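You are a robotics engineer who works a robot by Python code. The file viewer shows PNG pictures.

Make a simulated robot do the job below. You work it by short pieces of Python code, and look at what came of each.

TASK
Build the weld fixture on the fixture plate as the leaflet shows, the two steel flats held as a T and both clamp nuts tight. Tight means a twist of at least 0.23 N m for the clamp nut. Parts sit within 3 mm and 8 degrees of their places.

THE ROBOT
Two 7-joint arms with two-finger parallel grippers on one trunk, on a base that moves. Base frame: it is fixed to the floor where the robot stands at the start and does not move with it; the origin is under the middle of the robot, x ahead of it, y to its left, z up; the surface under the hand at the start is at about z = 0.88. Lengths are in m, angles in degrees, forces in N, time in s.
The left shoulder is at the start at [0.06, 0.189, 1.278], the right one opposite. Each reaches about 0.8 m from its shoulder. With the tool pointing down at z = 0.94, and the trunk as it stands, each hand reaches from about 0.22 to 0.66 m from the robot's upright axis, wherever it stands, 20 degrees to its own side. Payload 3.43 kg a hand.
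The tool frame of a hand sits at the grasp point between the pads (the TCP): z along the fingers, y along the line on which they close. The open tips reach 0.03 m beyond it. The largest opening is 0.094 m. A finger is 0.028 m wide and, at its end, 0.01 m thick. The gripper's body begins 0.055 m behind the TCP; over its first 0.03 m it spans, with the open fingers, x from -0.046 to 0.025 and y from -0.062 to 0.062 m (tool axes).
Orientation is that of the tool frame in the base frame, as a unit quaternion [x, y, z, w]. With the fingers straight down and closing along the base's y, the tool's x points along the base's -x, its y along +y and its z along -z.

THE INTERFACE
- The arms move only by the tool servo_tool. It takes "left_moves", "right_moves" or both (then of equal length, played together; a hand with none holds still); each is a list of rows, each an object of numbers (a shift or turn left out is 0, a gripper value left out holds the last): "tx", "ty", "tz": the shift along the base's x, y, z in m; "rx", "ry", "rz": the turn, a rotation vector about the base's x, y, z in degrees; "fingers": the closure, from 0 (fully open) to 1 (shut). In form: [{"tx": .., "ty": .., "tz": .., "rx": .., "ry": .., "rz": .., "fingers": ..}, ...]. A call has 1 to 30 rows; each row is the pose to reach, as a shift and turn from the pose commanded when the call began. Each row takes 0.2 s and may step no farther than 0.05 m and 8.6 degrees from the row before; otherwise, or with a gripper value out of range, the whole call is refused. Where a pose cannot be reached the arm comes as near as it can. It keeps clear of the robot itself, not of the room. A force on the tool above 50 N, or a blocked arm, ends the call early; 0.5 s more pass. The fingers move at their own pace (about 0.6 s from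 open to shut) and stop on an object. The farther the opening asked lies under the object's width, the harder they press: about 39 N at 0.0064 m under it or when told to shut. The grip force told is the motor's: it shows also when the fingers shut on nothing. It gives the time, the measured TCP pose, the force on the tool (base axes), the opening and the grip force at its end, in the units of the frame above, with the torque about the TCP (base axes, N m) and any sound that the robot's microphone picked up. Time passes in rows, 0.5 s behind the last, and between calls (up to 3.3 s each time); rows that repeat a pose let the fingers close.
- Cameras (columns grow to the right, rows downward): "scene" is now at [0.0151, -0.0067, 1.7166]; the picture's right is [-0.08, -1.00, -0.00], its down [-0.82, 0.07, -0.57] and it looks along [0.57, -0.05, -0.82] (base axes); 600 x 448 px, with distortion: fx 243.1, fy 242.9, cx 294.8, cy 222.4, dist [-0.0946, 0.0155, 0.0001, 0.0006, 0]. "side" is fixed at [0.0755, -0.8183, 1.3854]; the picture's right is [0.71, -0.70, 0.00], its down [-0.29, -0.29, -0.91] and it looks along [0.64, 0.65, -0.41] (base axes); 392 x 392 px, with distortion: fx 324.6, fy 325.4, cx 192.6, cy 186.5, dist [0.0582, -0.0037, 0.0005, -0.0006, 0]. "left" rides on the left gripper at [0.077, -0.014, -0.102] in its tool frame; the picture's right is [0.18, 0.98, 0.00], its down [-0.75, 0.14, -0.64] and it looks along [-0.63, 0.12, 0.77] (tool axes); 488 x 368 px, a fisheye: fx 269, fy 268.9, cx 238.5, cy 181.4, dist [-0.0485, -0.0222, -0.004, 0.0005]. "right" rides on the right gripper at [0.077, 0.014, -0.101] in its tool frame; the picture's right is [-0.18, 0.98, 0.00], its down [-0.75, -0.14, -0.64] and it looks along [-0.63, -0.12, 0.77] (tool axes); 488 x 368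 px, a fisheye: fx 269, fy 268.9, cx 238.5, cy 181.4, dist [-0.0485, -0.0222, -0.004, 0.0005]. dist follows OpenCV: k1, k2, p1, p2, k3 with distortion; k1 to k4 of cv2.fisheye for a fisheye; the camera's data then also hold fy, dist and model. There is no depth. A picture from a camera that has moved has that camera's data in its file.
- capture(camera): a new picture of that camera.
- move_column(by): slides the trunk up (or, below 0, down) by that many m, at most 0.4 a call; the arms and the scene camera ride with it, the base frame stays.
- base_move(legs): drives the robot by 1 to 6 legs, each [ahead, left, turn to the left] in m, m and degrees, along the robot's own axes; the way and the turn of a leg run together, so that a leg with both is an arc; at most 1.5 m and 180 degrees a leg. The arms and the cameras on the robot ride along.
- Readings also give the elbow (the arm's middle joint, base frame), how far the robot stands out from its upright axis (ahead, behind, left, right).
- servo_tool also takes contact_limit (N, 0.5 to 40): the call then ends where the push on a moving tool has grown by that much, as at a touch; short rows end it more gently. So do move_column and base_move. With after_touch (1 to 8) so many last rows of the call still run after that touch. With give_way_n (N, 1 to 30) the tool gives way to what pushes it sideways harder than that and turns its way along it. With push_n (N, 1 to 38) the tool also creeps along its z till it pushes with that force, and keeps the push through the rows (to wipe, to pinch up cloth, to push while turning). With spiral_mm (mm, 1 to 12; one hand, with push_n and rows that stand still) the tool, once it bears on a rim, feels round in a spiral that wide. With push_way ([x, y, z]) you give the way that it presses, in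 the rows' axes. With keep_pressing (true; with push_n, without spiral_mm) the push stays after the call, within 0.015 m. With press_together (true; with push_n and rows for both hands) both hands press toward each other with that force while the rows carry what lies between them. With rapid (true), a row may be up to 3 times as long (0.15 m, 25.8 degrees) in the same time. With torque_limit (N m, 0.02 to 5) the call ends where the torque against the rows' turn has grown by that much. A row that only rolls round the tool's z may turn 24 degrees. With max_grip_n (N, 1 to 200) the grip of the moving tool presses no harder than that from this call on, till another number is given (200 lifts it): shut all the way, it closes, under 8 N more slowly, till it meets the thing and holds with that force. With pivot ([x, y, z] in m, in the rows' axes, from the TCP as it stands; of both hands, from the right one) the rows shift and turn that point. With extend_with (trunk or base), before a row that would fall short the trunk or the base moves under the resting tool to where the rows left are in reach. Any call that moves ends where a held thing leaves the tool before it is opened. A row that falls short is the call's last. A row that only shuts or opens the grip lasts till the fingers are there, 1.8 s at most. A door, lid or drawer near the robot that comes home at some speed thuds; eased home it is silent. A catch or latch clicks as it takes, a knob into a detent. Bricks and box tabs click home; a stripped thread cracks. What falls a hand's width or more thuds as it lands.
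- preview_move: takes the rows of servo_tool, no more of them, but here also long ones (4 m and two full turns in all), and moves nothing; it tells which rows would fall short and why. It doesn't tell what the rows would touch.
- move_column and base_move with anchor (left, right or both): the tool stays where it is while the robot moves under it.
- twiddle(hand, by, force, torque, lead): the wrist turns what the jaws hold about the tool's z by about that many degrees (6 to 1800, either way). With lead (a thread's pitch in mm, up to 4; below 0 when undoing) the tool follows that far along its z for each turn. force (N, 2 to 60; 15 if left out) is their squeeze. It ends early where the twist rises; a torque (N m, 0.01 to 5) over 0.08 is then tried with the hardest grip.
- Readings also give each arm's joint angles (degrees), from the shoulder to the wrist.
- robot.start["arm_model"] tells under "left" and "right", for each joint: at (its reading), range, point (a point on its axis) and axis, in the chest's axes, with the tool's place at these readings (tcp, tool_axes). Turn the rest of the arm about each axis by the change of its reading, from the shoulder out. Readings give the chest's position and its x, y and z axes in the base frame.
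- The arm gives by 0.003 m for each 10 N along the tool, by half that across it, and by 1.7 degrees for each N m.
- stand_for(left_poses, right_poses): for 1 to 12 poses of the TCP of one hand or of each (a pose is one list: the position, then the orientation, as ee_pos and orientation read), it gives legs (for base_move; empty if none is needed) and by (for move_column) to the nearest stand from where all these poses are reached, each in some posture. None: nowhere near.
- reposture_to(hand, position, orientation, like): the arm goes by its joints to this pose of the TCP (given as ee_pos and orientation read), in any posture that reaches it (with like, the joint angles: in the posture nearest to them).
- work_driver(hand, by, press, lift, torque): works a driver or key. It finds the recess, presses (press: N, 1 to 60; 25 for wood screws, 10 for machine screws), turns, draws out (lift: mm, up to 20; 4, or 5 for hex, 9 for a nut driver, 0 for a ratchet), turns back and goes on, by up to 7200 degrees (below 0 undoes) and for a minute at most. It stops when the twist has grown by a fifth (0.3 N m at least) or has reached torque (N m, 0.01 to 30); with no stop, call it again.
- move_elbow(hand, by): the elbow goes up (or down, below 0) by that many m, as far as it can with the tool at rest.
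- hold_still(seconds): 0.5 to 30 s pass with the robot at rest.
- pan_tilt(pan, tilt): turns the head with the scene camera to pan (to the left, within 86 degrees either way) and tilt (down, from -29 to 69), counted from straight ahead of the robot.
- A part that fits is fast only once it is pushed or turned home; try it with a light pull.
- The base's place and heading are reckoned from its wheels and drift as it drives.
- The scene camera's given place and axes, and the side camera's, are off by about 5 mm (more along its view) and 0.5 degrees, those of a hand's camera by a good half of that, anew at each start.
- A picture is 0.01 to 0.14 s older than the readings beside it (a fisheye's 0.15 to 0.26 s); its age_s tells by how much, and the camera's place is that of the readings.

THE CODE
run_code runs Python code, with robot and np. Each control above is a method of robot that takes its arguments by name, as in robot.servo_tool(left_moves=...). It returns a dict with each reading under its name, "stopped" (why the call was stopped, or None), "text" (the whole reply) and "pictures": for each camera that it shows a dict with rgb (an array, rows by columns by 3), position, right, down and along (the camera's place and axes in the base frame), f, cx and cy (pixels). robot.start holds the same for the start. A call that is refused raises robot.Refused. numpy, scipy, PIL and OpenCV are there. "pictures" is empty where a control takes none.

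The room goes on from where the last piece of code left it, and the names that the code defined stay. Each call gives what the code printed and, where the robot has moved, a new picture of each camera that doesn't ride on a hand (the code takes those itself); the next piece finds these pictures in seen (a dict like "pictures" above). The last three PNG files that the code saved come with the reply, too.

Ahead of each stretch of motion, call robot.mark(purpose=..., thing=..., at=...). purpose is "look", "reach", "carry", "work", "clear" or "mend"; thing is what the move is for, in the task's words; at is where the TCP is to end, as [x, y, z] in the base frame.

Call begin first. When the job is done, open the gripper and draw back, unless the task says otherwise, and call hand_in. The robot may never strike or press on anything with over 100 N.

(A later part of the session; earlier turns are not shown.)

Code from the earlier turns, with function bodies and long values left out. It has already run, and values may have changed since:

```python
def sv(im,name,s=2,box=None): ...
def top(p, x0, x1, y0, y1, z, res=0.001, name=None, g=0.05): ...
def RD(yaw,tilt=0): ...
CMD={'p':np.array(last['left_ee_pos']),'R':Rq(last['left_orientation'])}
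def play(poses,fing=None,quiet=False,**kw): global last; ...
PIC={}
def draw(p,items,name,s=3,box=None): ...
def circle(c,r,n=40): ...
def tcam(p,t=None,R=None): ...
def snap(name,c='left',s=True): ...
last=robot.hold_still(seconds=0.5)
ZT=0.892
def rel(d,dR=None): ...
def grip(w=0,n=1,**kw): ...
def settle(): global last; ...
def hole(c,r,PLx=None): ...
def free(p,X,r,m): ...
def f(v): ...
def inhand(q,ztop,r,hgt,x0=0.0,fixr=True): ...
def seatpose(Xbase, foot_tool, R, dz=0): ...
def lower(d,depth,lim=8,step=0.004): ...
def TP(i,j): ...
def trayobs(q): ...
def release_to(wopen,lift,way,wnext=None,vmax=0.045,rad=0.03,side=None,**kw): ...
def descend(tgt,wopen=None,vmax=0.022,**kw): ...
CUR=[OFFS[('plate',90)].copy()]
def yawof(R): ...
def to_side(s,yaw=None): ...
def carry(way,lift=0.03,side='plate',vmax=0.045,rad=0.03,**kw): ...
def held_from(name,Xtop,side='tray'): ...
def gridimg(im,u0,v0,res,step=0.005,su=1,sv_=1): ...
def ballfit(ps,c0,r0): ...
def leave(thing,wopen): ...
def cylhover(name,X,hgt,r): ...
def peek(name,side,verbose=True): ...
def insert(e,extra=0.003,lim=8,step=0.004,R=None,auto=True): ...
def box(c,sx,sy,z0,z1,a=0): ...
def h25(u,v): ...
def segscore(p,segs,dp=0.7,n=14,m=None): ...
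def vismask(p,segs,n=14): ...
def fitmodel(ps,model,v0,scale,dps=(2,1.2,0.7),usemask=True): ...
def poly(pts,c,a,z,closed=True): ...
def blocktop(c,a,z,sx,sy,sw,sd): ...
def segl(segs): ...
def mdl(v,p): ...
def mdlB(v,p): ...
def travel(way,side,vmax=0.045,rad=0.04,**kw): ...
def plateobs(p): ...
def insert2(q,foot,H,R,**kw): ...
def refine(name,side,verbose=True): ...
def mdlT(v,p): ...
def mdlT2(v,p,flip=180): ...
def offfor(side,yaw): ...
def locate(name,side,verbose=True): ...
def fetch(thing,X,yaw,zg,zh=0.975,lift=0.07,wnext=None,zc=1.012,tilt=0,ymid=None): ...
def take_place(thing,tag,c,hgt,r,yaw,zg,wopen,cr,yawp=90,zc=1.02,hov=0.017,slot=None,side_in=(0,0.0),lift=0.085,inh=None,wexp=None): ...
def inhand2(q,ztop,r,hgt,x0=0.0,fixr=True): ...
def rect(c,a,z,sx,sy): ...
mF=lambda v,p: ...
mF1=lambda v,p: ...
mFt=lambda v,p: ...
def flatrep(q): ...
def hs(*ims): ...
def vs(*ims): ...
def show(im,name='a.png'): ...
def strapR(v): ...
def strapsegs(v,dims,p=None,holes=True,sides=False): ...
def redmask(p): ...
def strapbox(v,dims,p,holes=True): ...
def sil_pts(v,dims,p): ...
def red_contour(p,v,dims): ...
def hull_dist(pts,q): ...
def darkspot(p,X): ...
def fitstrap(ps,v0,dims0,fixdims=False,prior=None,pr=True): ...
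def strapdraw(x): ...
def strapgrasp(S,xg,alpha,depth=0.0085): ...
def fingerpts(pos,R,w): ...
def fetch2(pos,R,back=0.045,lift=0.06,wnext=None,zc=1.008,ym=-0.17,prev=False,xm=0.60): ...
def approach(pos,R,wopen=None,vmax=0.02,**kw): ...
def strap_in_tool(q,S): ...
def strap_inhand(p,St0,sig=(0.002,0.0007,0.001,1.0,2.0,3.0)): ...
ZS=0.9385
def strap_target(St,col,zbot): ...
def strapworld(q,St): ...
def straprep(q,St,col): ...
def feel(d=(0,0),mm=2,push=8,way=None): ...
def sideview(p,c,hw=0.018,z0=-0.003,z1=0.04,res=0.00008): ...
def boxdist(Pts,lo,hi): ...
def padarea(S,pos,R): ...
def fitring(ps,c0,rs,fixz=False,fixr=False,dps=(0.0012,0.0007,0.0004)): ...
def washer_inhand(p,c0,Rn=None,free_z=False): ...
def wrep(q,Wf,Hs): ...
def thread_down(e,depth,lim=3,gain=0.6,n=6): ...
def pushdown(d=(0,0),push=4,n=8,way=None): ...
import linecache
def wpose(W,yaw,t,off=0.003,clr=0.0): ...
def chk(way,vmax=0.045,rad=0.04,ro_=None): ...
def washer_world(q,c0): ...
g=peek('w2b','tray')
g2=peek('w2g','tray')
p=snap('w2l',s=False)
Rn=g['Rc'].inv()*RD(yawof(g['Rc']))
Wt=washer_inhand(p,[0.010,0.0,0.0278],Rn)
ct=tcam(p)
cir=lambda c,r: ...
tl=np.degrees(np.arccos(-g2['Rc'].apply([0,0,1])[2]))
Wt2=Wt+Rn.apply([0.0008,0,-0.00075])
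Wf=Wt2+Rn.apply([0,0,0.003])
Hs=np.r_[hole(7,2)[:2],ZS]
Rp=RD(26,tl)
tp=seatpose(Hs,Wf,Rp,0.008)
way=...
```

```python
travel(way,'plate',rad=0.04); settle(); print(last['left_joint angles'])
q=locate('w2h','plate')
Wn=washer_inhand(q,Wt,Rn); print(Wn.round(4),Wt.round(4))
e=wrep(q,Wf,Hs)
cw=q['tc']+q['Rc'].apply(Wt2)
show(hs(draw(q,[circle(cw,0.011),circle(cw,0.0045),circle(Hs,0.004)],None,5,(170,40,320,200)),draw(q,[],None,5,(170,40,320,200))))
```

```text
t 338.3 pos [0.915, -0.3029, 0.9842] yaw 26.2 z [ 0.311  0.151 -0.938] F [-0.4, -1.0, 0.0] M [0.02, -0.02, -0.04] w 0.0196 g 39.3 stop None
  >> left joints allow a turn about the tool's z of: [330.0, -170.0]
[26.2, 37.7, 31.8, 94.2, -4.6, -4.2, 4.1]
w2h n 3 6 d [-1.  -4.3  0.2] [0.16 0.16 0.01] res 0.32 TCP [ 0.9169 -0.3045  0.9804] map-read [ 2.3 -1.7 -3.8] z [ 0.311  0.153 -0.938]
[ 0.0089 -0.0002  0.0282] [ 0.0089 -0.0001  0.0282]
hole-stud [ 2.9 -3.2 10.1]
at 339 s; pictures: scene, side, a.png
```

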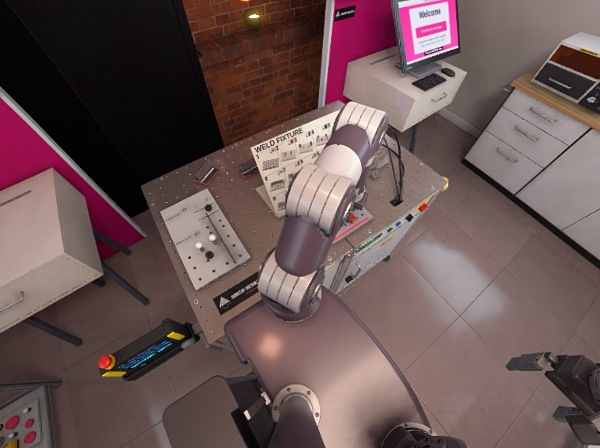

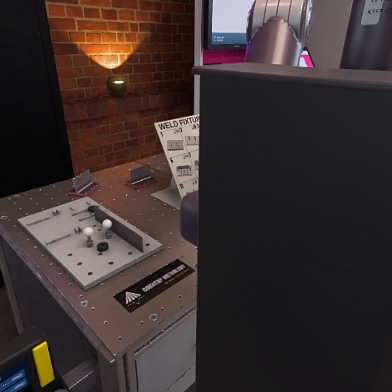

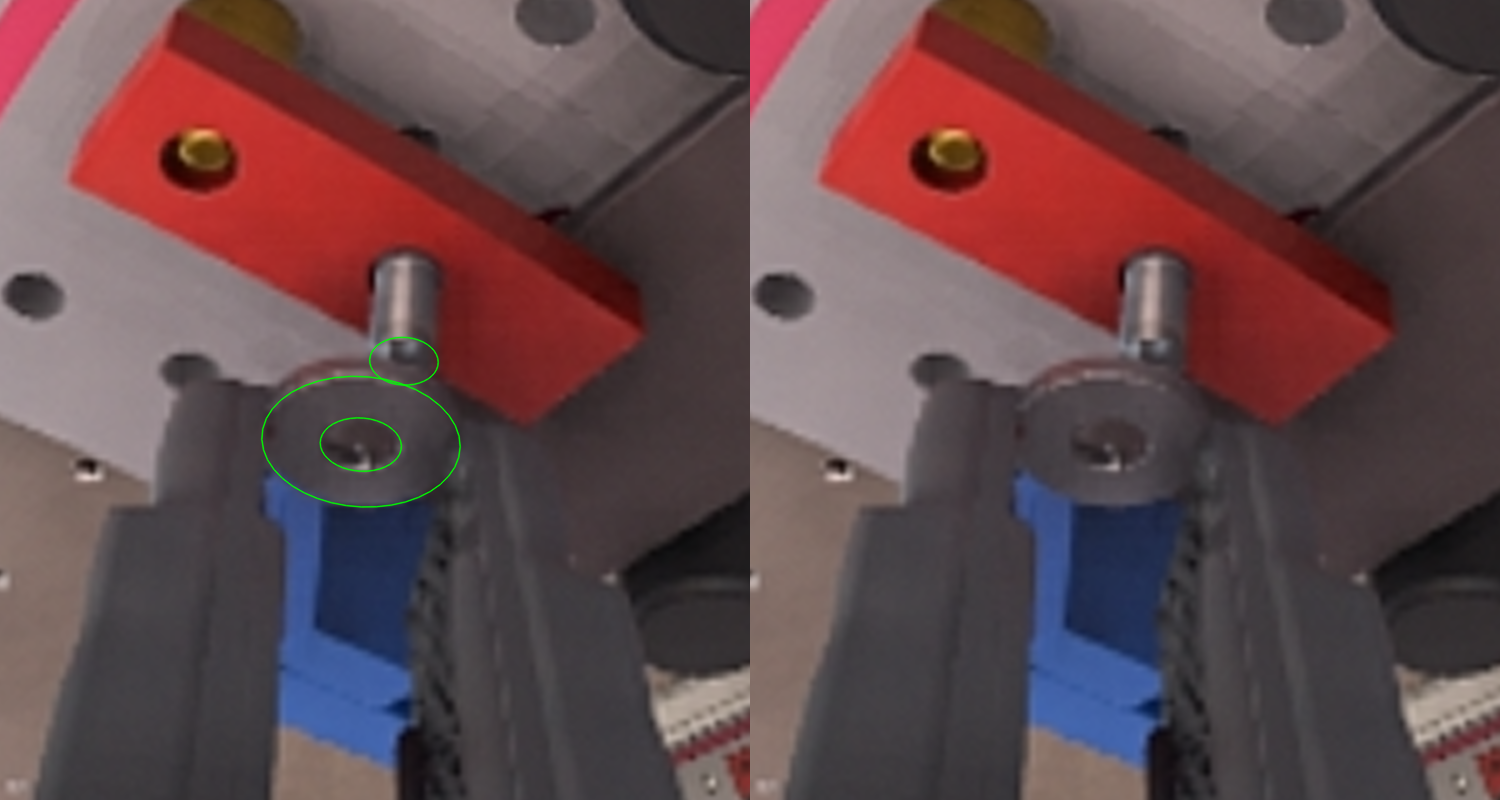

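```python
play([rel([-e[0]*0.7,e[1]*-0.7,-0.003]),rel([-e[0]*0.9,-e[1]*0.9,-e[2]+0.0025])]); settle()
q=locate('w2i','plate'); e=wrep(q,Wf,Hs)
cw=q['tc']+q['Rc'].apply(Wt2); Sb=np.r_[Hs[:2],0.9235]
show(hs(draw(q,[circle(Sb,0.004),circle(Hs,0.004),circle(hole(6,2),0.004),circle(hole(8,1),0.004),circle(hole(9,1),0.004)],None,5,(150,30,320,180)),draw(q,[],None,5,(150,30,320,180))))
```

```text
t 339.7 pos [0.9124, -0.3001, 0.9745] yaw 26.1 z [ 0.313  0.151 -0.938] F [0.1, 0.2, -0.5] M [0.0, -0.05, 0.02] w 0.0196 g 38.7 stop None
  >> left joints allow a turn about the tool's z of: [330.0, -170.0]
w2i n 2 6 d [-0.4 -3.3  0.7] [ 0.14  0.16 -0.03] res 0.30 TCP [ 0.9132 -0.301   0.972 ] map-read [ 0.8 -0.8 -2.5] z [ 0.311  0.152 -0.938]
hole-stud [-0.8  0.2  1.7]
at 340 s; pictures: scene, side, a.png
```

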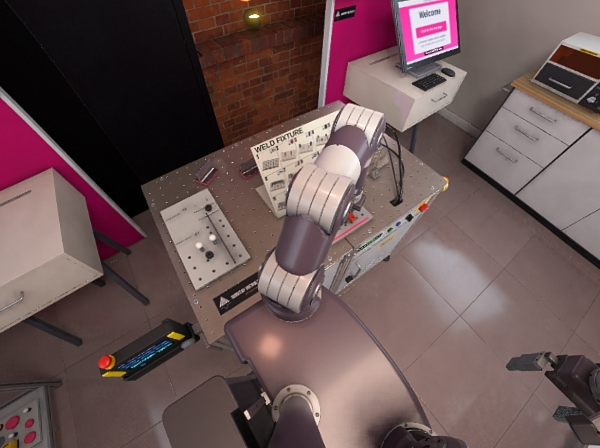

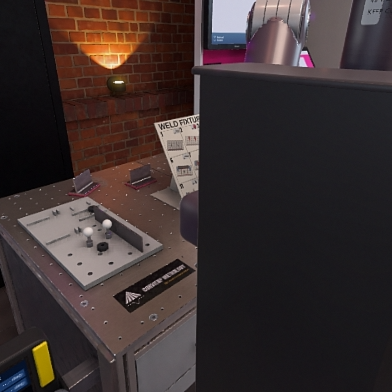

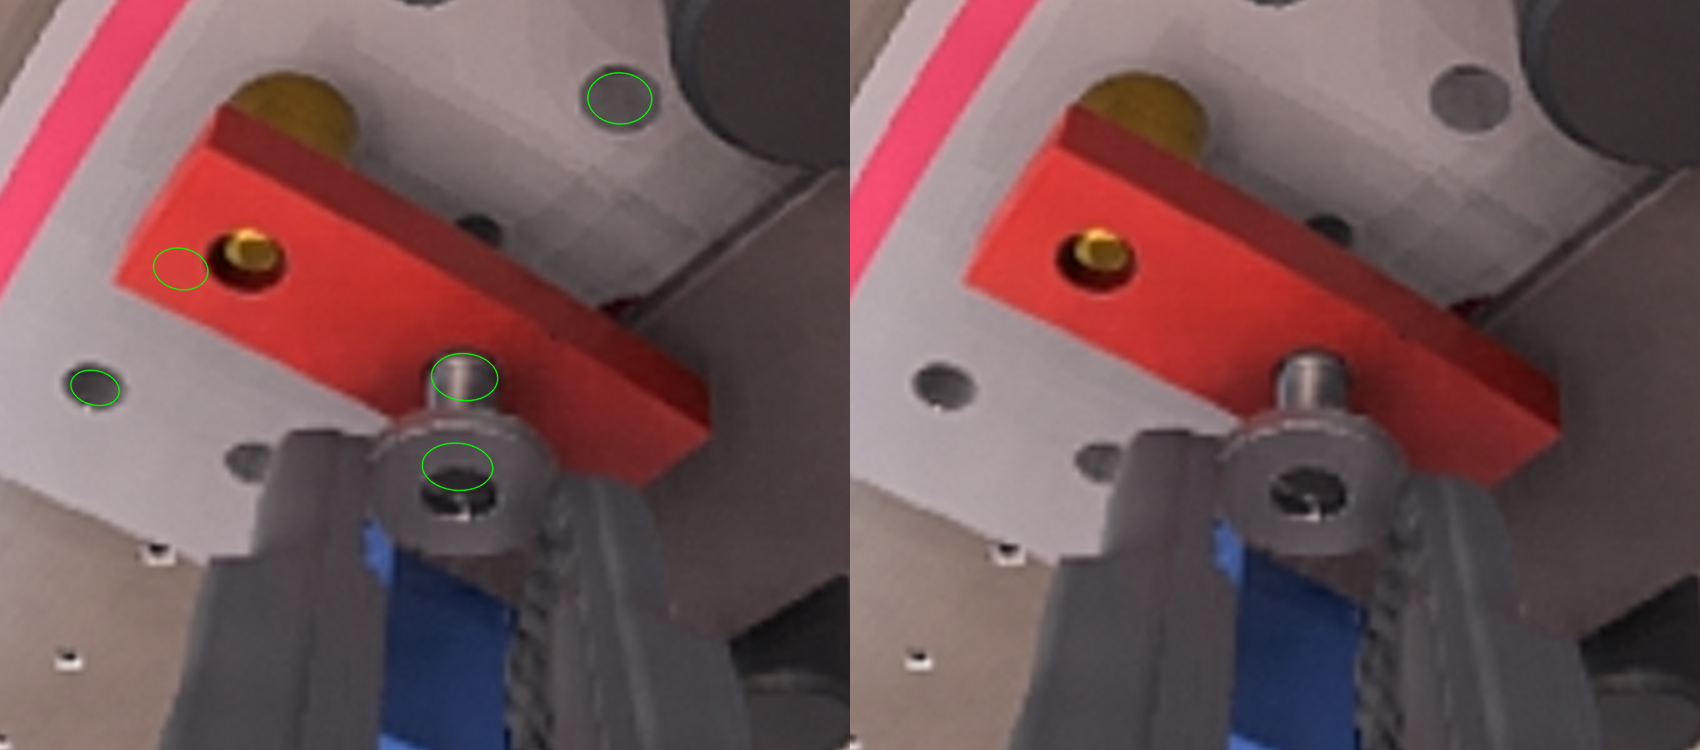

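```python
d=np.array([0.0006,-0.0003,0])
poses=[rel(d)]+[rel(d+[0,0,-z]) for z in np.linspace(0.001,0.0185,7)]
z0=last['left_ee_pos'][2]; r=play(poses,contact_limit=3); print('sank %.1f'%((z0-r['left_ee_pos'][2])*1000))
if r['stopped']: CMD['p']=CMD['p']+CUR[0]
q=peek('w2j','plate'); e=wrep(q,Wf,Hs)
show(hs(draw(q,[circle(Sb,0.004),circle(Hs,0.004)],None,5,(150,30,320,180)),draw(q,[],None,5,(150,30,320,180))))
```

```text
t 341.4 pos [0.9114, -0.2996, 0.9742] yaw 26.1 z [ 0.314  0.152 -0.937] F [-0.9, 0.7, -0.2] M [-0.01, -0.03, -0.01] w 0.0196 g 39.4 stop stopped in row 4 (left hand): the force on the tool changed by as much as was asked; the commanded pose now lies on the row's line, as far along as the tool got
  >> left joints allow a turn about the tool's z of: [330.0, -170.0]
  >> stopped in row 4 (left hand): the force on the tool changed by as much as was asked; the commanded pose now lies on the row's line, as far along as the tool got
sank 0.3
w2j n 2 6 d [-1.2 -4.4 -0. ] [ 0.08  0.19 -0.04] res 0.39 TCP [ 0.9141 -0.3005  0.9711] map-read [ 2.7 -0.9 -3.1] z [ 0.311  0.152 -0.938]
hole-stud [0.1 0.7 0.8]
at 341 s; pictures: scene, side, a.png
```

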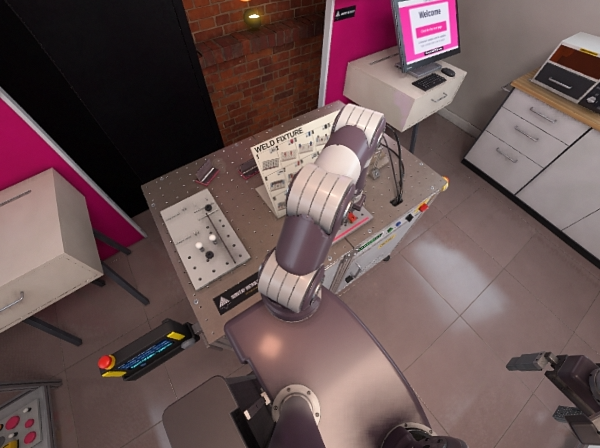

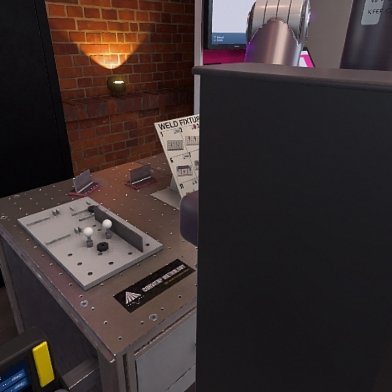

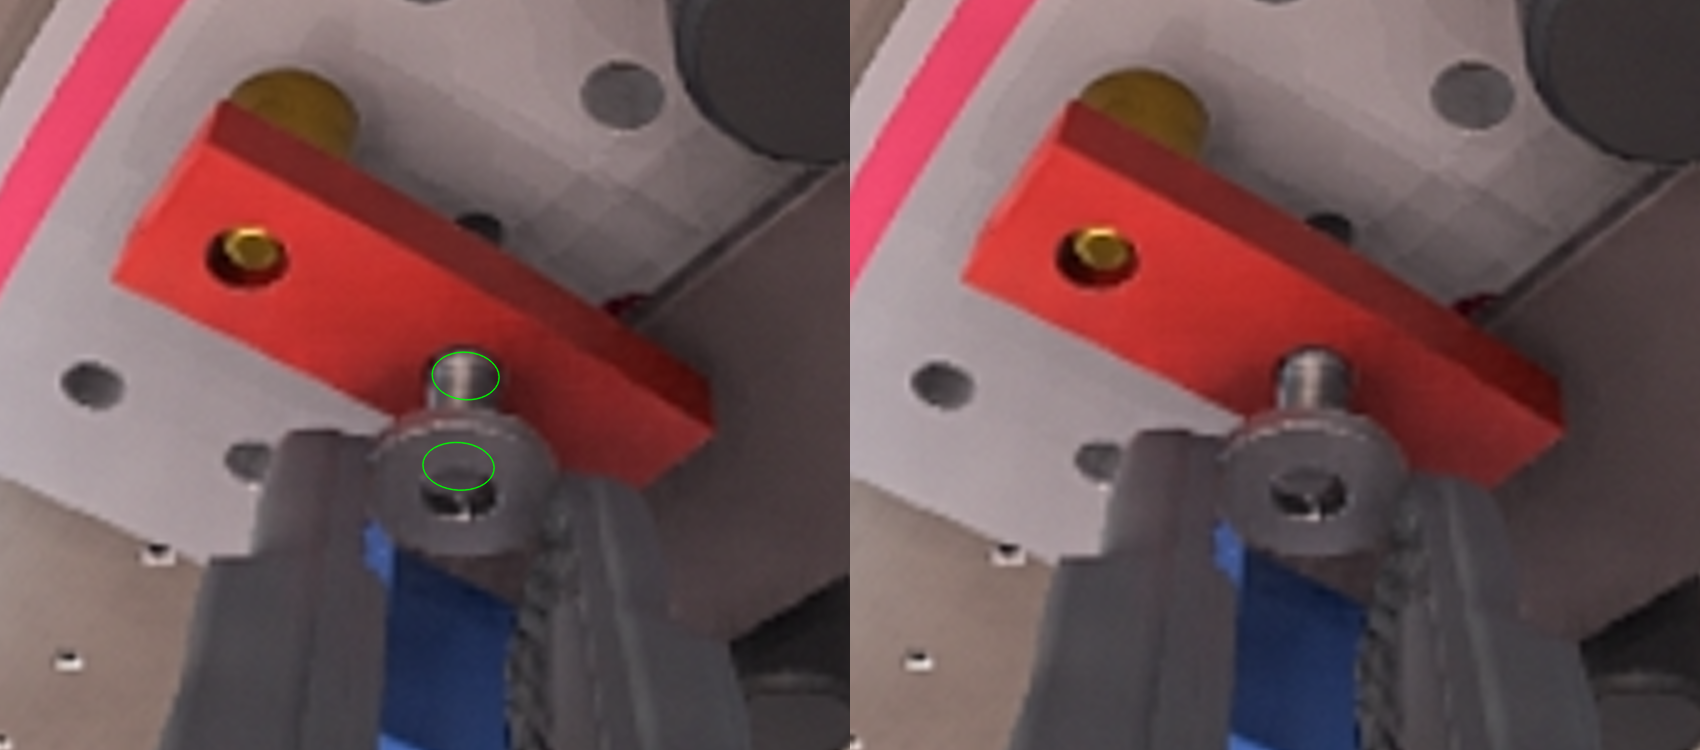

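```python
pushdown((-0.0001,-0.0008),push=3,n=8,way=[0,0,-1])
q=peek('w2k','plate'); e=wrep(q,Wf,Hs)
show(hs(draw(q,[circle(Sb,0.004),circle(Hs,0.004)],None,5,(150,30,320,180)),draw(q,[],None,5,(150,30,320,180))))
```

```text
t 343.5 pos [0.9133, -0.3009, 0.9659] yaw 26.1 z [ 0.313  0.151 -0.938] F [-0.7, 1.3, -0.1] M [0.02, -0.02, -0.02] w 0.0196 g 39.1 stop None
  >> left joints allow a turn about the tool's z of: [330.0, -170.0]
sank 8.3
w2k n 2 7 d [-0.1 -3.9 -0.2] [0.17 0.17 0.05] res 0.43 TCP [ 0.9142 -0.3019  0.963 ] map-read [ 0.9 -1.  -2.9] z [ 0.311  0.154 -0.938]
hole-stud [ 0.2 -0.6 -7.3]
at 344 s; pictures: scene, side, a.png
```

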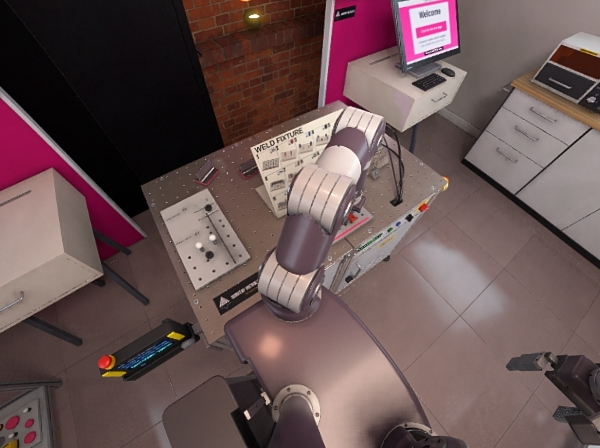

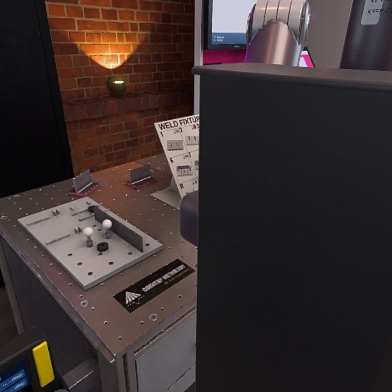

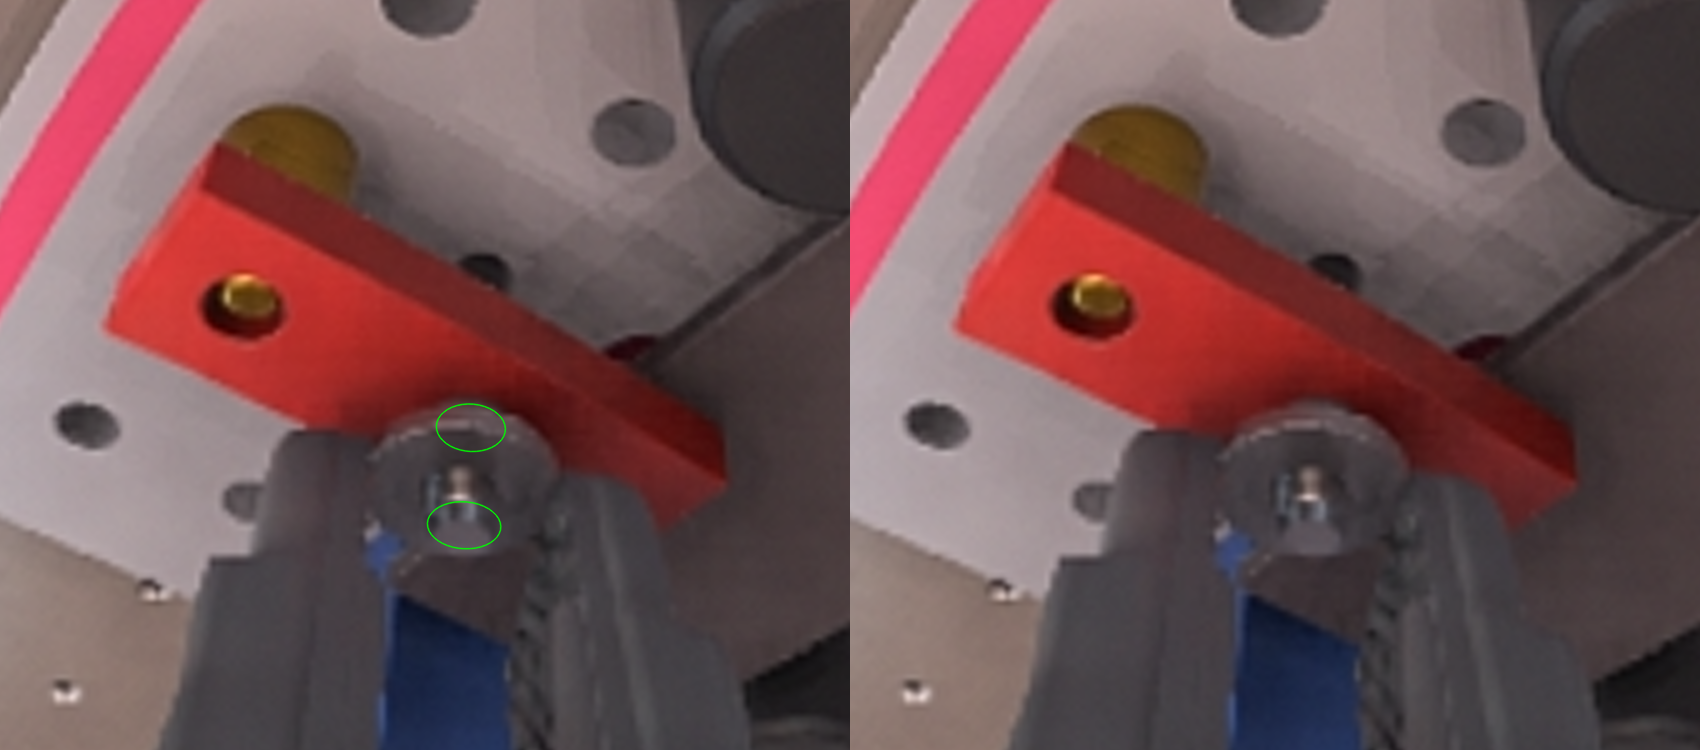

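```python
d=np.array([0.0,0.0003,0])
poses=[rel(d+[0,0,-z]) for z in np.linspace(0.002,0.0095,4)]
z0=last['left_ee_pos'][2]; r=play(poses,contact_limit=4); print('sank %.1f'%((z0-r['left_ee_pos'][2])*1000))
if r['stopped']: CMD['p']=CMD['p']+CUR[0]
q=peek('w2m','plate'); e=wrep(q,Wf,Hs)
show(hs(draw(q,[circle(Sb,0.004),circle(Hs,0.004)],None,5,(150,30,320,180)),draw(q,[],None,5,(150,30,320,180))))
print([k for k in PIC][:40])
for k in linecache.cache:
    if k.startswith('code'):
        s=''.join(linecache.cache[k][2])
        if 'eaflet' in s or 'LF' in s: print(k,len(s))
```

```text
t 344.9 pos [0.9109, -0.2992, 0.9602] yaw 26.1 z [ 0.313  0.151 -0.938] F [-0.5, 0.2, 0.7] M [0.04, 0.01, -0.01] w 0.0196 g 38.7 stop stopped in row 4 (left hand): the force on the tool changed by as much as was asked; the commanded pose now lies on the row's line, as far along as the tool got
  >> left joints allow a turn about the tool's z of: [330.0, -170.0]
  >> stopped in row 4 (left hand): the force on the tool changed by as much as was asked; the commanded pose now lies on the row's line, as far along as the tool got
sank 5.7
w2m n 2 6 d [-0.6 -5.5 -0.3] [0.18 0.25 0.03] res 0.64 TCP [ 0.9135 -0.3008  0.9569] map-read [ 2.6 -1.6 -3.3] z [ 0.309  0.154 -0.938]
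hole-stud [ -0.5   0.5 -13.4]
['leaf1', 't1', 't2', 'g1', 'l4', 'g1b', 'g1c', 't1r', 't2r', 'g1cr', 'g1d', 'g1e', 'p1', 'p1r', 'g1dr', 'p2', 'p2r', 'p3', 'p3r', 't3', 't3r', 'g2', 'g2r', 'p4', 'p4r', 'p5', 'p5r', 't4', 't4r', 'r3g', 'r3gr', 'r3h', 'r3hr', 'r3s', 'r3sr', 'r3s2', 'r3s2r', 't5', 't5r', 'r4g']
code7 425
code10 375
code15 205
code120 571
at 345 s; pictures: scene, side, a.png
```

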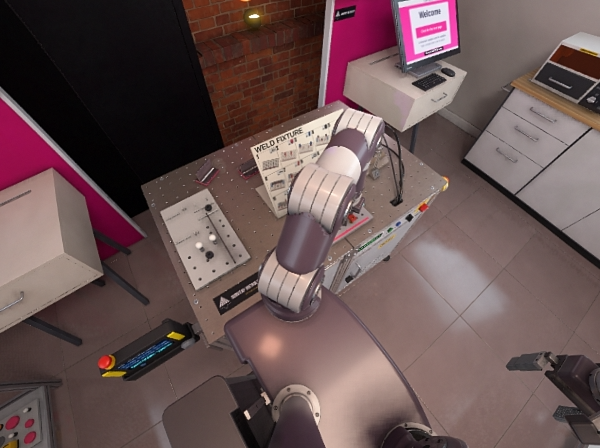

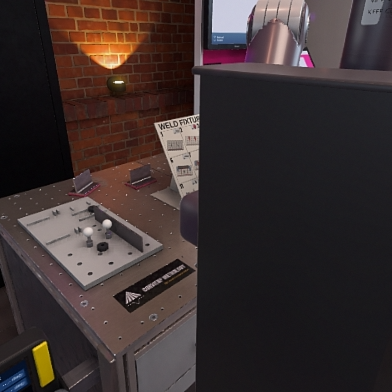

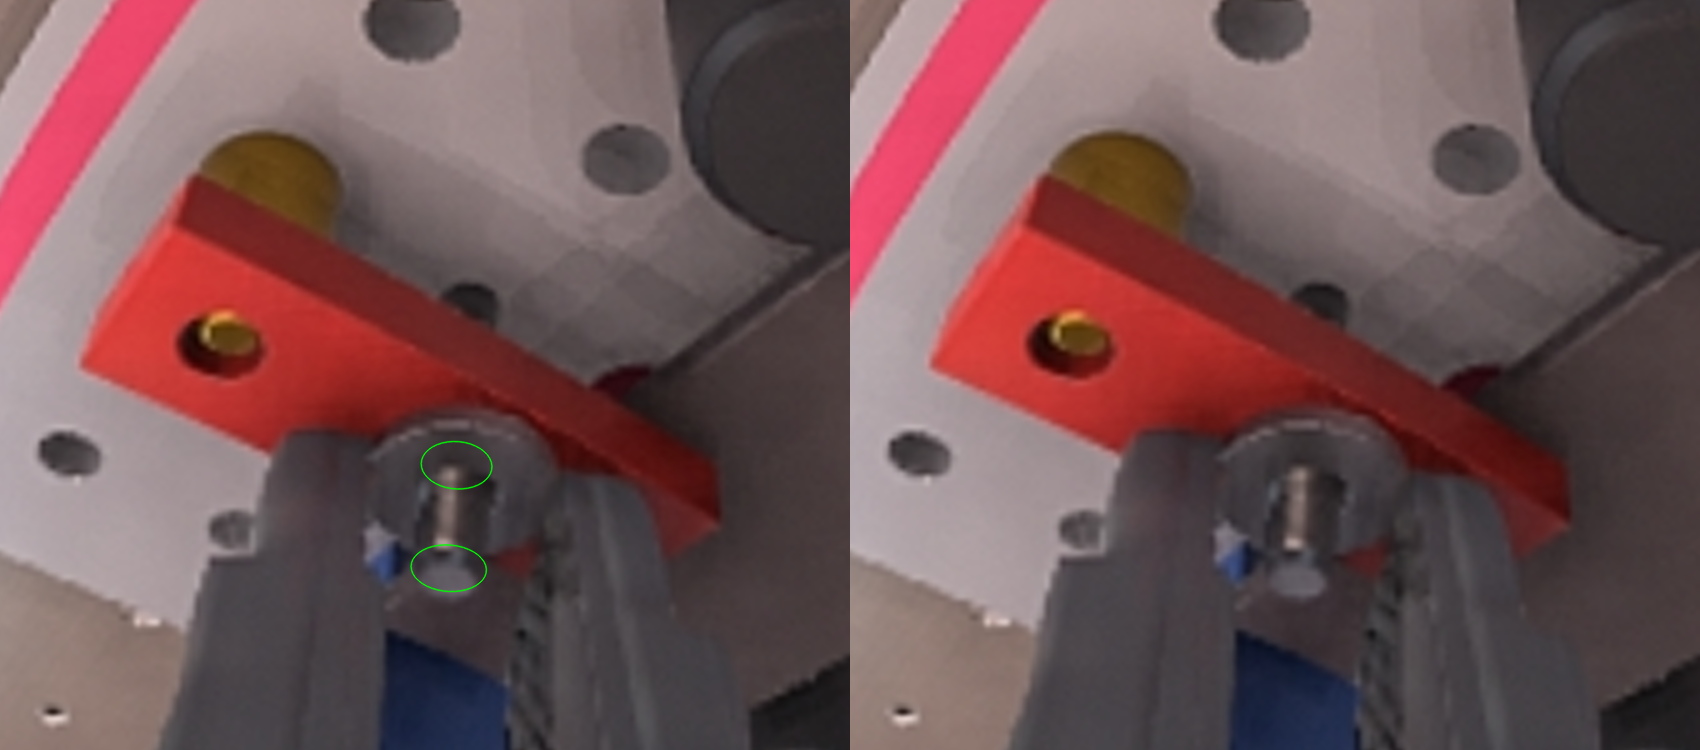

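```python
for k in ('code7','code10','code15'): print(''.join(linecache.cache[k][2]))
sv(PIC['leaf1'],'a.png',3); sv(PIC['l4'],'b.png',3)
show(hs(top(PIC['w1r'],0.34,0.48,-0.21,-0.07,0.906,0.0002,g=0.02),top(PIC['w2r'],0.40,0.54,-0.01,0.13,0.900,0.0002,g=0.02)),'c.png')
```

```text
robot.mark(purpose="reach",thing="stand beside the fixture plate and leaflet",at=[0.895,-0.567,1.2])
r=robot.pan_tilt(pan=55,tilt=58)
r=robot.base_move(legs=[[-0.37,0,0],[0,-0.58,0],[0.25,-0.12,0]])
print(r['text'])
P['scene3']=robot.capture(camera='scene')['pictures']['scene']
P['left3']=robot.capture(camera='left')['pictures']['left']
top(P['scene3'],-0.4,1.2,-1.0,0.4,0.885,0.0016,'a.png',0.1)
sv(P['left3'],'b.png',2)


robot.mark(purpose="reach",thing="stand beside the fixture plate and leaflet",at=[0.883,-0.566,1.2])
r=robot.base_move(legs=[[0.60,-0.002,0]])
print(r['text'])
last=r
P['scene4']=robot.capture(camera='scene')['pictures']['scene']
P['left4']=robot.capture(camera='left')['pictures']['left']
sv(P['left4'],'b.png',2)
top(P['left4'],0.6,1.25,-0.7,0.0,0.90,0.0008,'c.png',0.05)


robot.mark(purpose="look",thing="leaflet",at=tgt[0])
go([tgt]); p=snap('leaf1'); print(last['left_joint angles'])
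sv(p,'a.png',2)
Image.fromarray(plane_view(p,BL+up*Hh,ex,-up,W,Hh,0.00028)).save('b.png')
at 345 s; pictures: a.png, b.png, c.png
```

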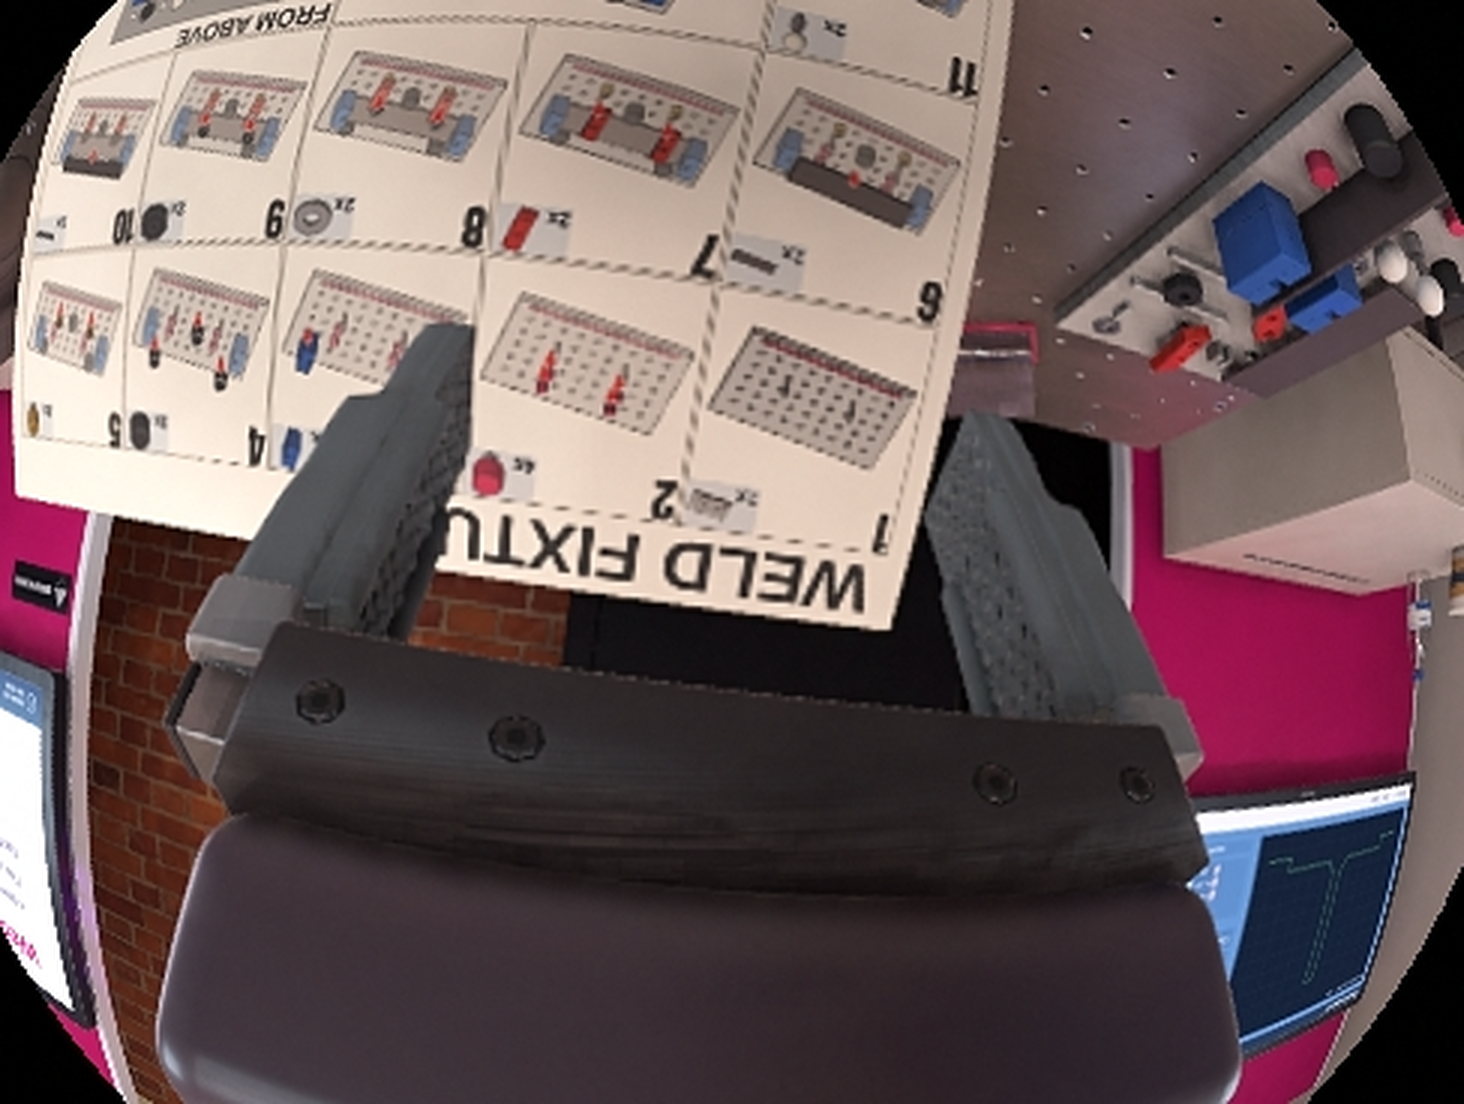

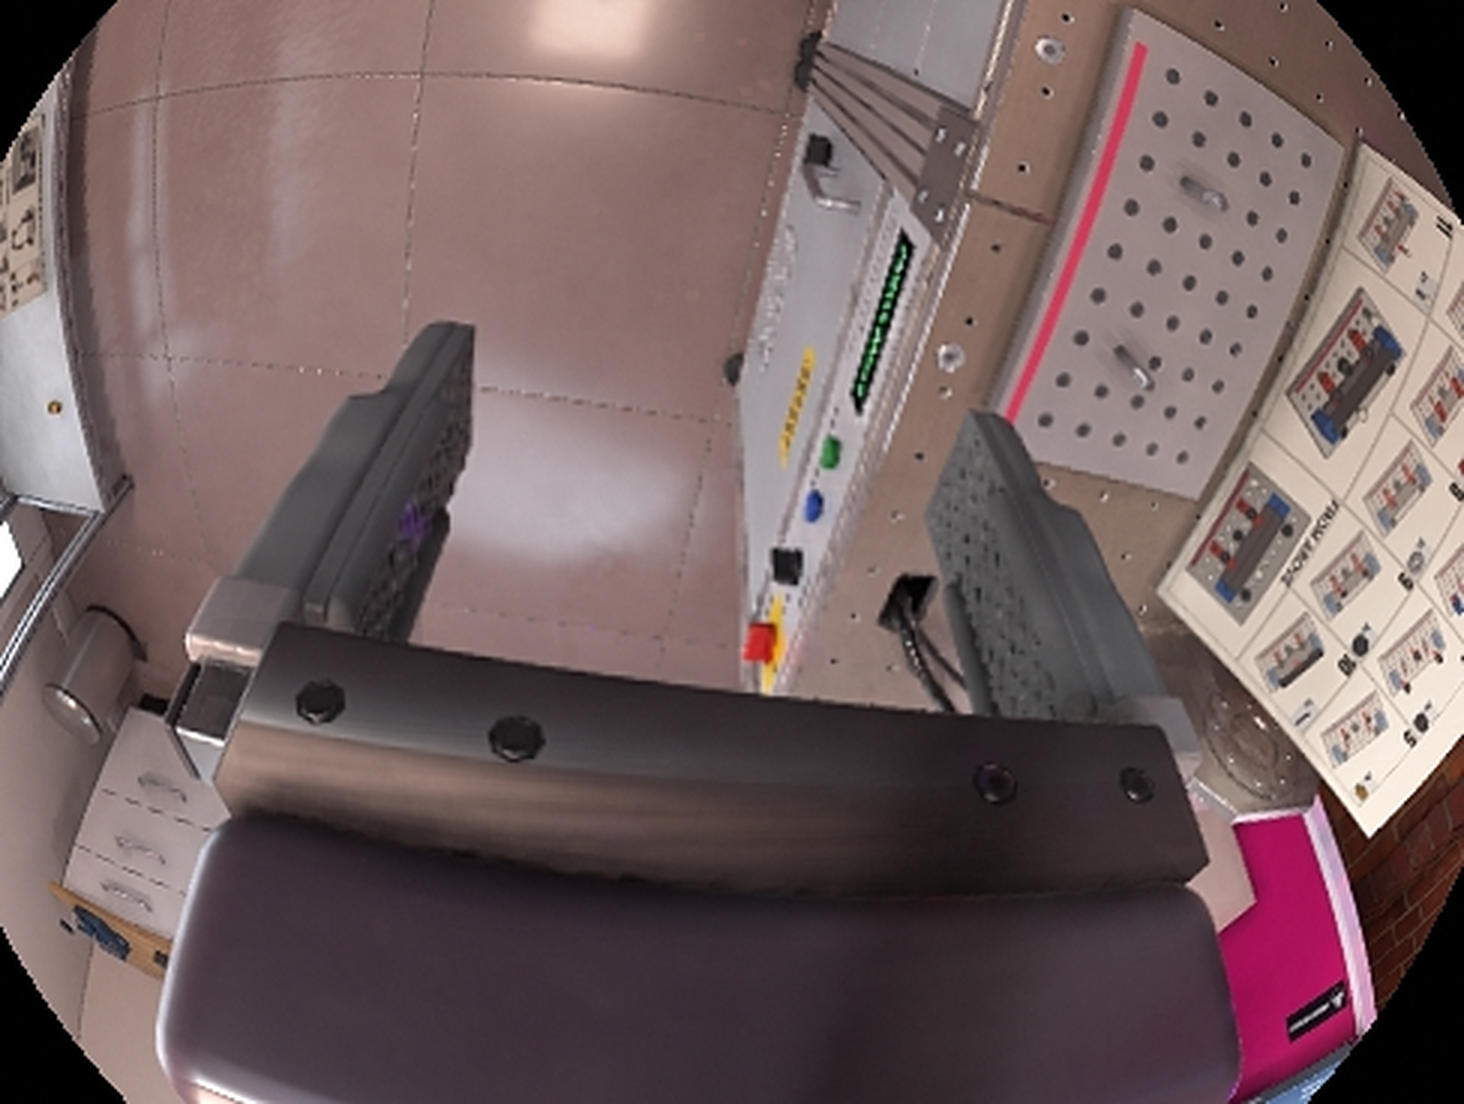

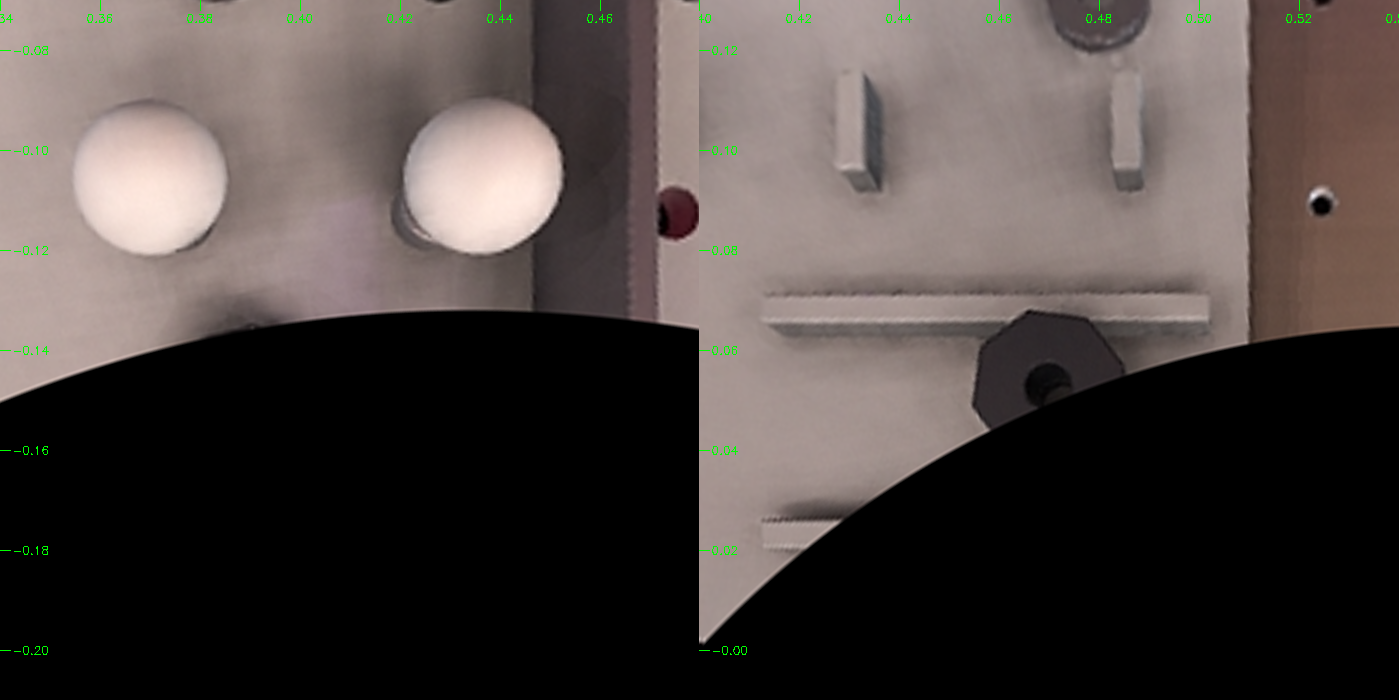

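```python
N1=np.array([0.389,-0.150,ZT]); Rn1=RD(109.5); p0=CMD['p'].copy()
way=[(p0+[0,0,0.028],CMD['R']),(p0+[-0.015,0.003,0.05],RD(27,14)),([0.80,-0.28,1.01],RD(37.5,2)),([0.66,-0.25,1.012],RD(61,0)),([0.52,-0.20,1.012],RD(91)),(np.r_[N1[:2],1.005],Rn1),(np.r_[N1[:2],0.972],Rn1)]
chk(way,rad=0.035)
```

```text
[ 0.912 -0.3    0.98 ] [27.  37.8 31.5 94.9 -6.6 -4.6  5.3] 0.0 0.0
[ 0.896 -0.297  1.004] [28.2 34.  29.9 95.5  3.4  6.4 -5. ] 0.0 0.0
[ 0.857 -0.29   1.008] [31.9 31.5 30.  99.1  2.1 10.3 -3. ] 0.0 0.0
[ 0.815 -0.283  1.01 ] [ 36.3  29.8  30.3 102.1   0.7  13.9  -1.5] 0.0 0.0
[ 0.774 -0.274  1.01 ] [ 41.5  27.3  31.6 106.    0.2  13.4  -0.2] 0.0 0.0
[ 0.733 -0.266  1.011] [ 47.8  24.7  33.3 110.    0.4  11.    0.2] 0.0 0.0
[ 0.691 -0.257  1.012] [ 54.9  22.7  34.5 113.1   0.4   9.2   0.1] 0.0 0.0
[ 0.652 -0.247  1.012] [ 62.5  21.6  35.2 114.9  -0.    8.2  -0.2] 0.0 0.0
[ 0.619 -0.236  1.012] [ 69.6  21.2  35.5 115.5   0.    7.7  -0.3] 0.0 0.0
[ 0.587 -0.224  1.012] [ 76.7  21.5  35.3 115.1   0.1   8.   -0.4] 0.0 0.0
[ 0.554 -0.212  1.012] [ 83.5  22.2  34.8 114.1   0.1   8.9  -0.3] 0.0 0.0
[ 0.521 -0.2    1.012] [ 90.   23.4  33.9 112.2   0.1  10.4   0.2] 0.0 0.0
[ 0.482 -0.186  1.01 ] [ 97.1  25.8  32.6 108.9   0.1  12.8  -1.3] 0.0 0.0
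[ 0.443 -0.171  1.008] [103.4  28.8  30.8 104.6   0.1  15.8  -2. ] 0.0 0.0
[ 0.403 -0.156  1.006] [108.9  32.5  28.6  99.5   0.1  19.4  -1.9] 0.0 0.0
[ 0.389 -0.15   0.987] [110.7  36.7  28.5  95.9   0.1  18.8  -1.7] 0.0 0.0
[ 0.389 -0.15   0.972] [110.7  39.   29.1  94.6   0.1  17.3  -1.7] 0.0 0.0
17 every row is in reach
at 345 s; pictures: scene, side
```

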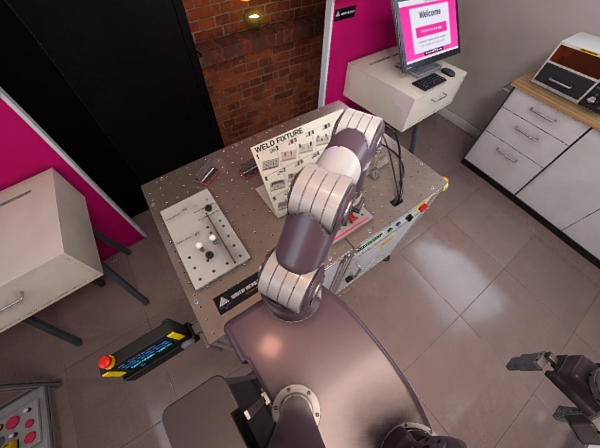

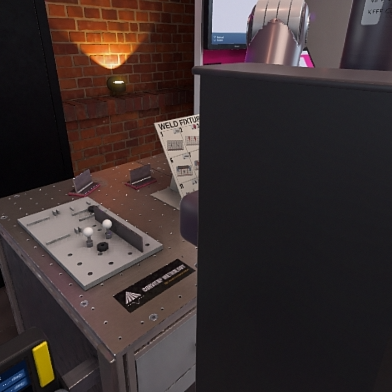

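```python
leave("second washer",0.032)
pr=snap('w2rel',s=False)
way[-1]=(np.r_[N1[:2],0.978],Rn1)
robot.mark(purpose="reach",thing="clamp nut",at=[0.389,-0.150,0.924])
travel(way,'tray',rad=0.035,width=0.038,fstart=4); settle()
print(last['left_joint angles'])
q=locate('n1','tray')
show(hs(top(q,0.359,0.419,-0.18,-0.12,0.906,0.0001,g=0.01),draw(pr,[],None,4,(150,30,320,180))))
```

```text
t 350.3 pos [0.3852, -0.1512, 0.9814] yaw 109.6 z [ 0.003  0.    -1.   ] F [-0.3, -0.5, 0.4] M [-0.01, -0.01, 0.05] w 0.0383 g 0.1 stop None
  >> left joints allow a turn about the tool's z of: [170.0, -170.0]
[111.1, 49.2, 8.1, 108.6, 0.6, 14.1, -2.4]
n1 n 0 18 d [ 2.  -1.5 -0.2] [ 0.1   0.14 -0.13] res 0.13 TCP [ 0.3875 -0.1507  0.9774] map-read [ 2.5  0.8 -3.9] z [ 0.002  0.002 -1.   ]
at 351 s; pictures: scene, side, a.png
```

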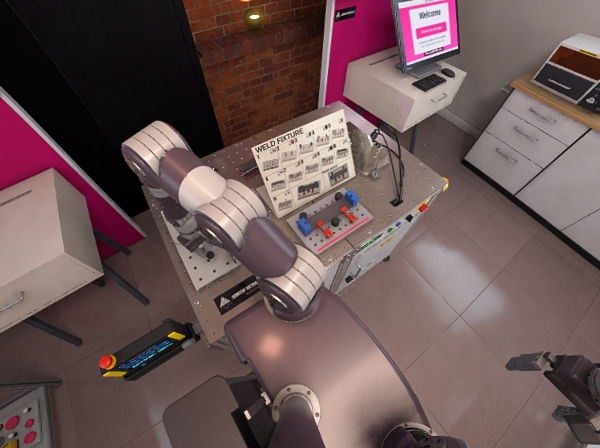

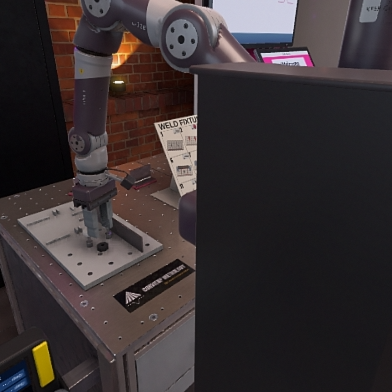

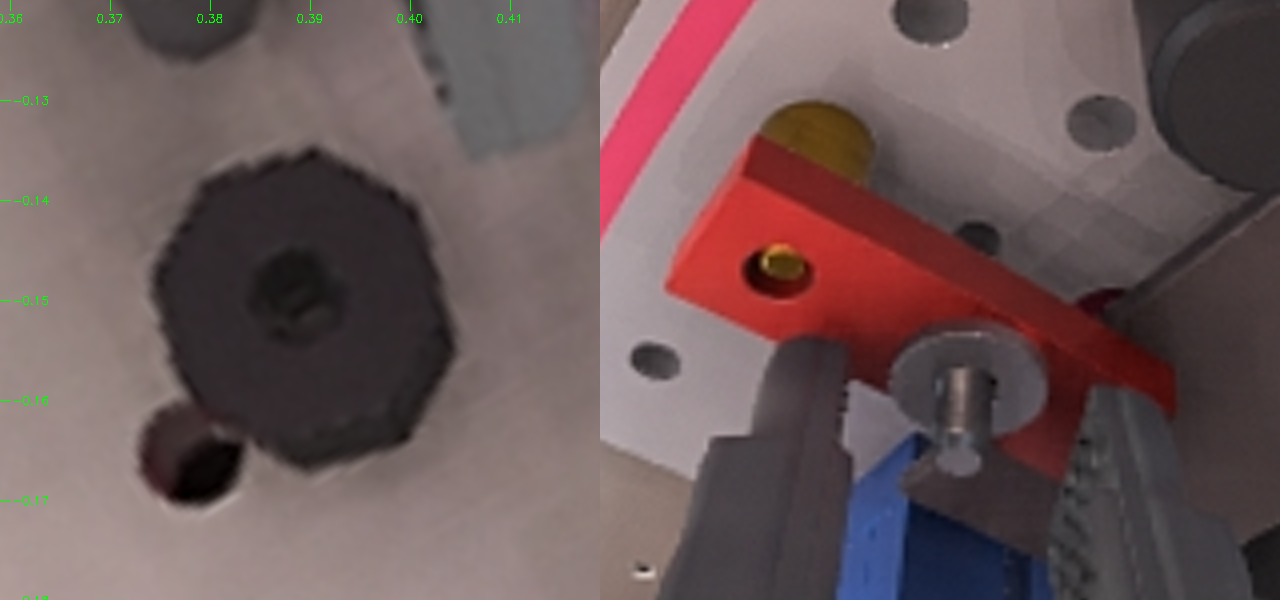

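```python
def octmodel(zb,hgt=None,af=None,ring=True):
    def m(v,p):
        c=v[:2]; a=v[2]; A=af or v[3]; H=hgt or v[4]; rc=A/2/np.cos(np.pi/8); S=[]
        for k in range(8):
            an=np.radians(a+45*k); n=np.array([np.cos(an),np.sin(an)]); e0=c+rc*np.array([np.cos(an-np.pi/8),np.sin(an-np.pi/8)]); e1=c+rc*np.array([np.cos(an+np.pi/8),np.sin(an+np.pi/8)])
            S.append((e0,e1,n))
        out=[]
        for k,(e0,e1,n) in enumerate(S):
            key=(id(p),k)
            if key not in m.vis: m.vis[key]=np.dot(p['position'][:2]-(e0+e1)/2,n)>0
            z=zb if m.vis[key] else zb+H
            out.append((np.r_[e0,z],np.r_[e1,z]))
        return out
    m.vis={}; return m
md=octmodel(ZT)
v=fitmodel([q],md,[0.3888,-0.1497,17,0.028,0.014],[0.0007,0.0007,2,0.0005,0.001]); print(v.round(4))
c,rs=fitring([q],[v[0],v[1],ZT+v[4]],[0.0045],fixz=True); print(c.round(4),rs.round(4))
draw(q,[np.array(s) for s in md(v,q)]+[circle(c,rs[0])],'a.png',9,(195,40,295,130));
```

```text
[ 0.388  -0.1481 16.9777  0.028   0.011 ]
[ 0.3879 -0.1486  0.903 ] [0.0049]
at 351 s; pictures: a.png
```

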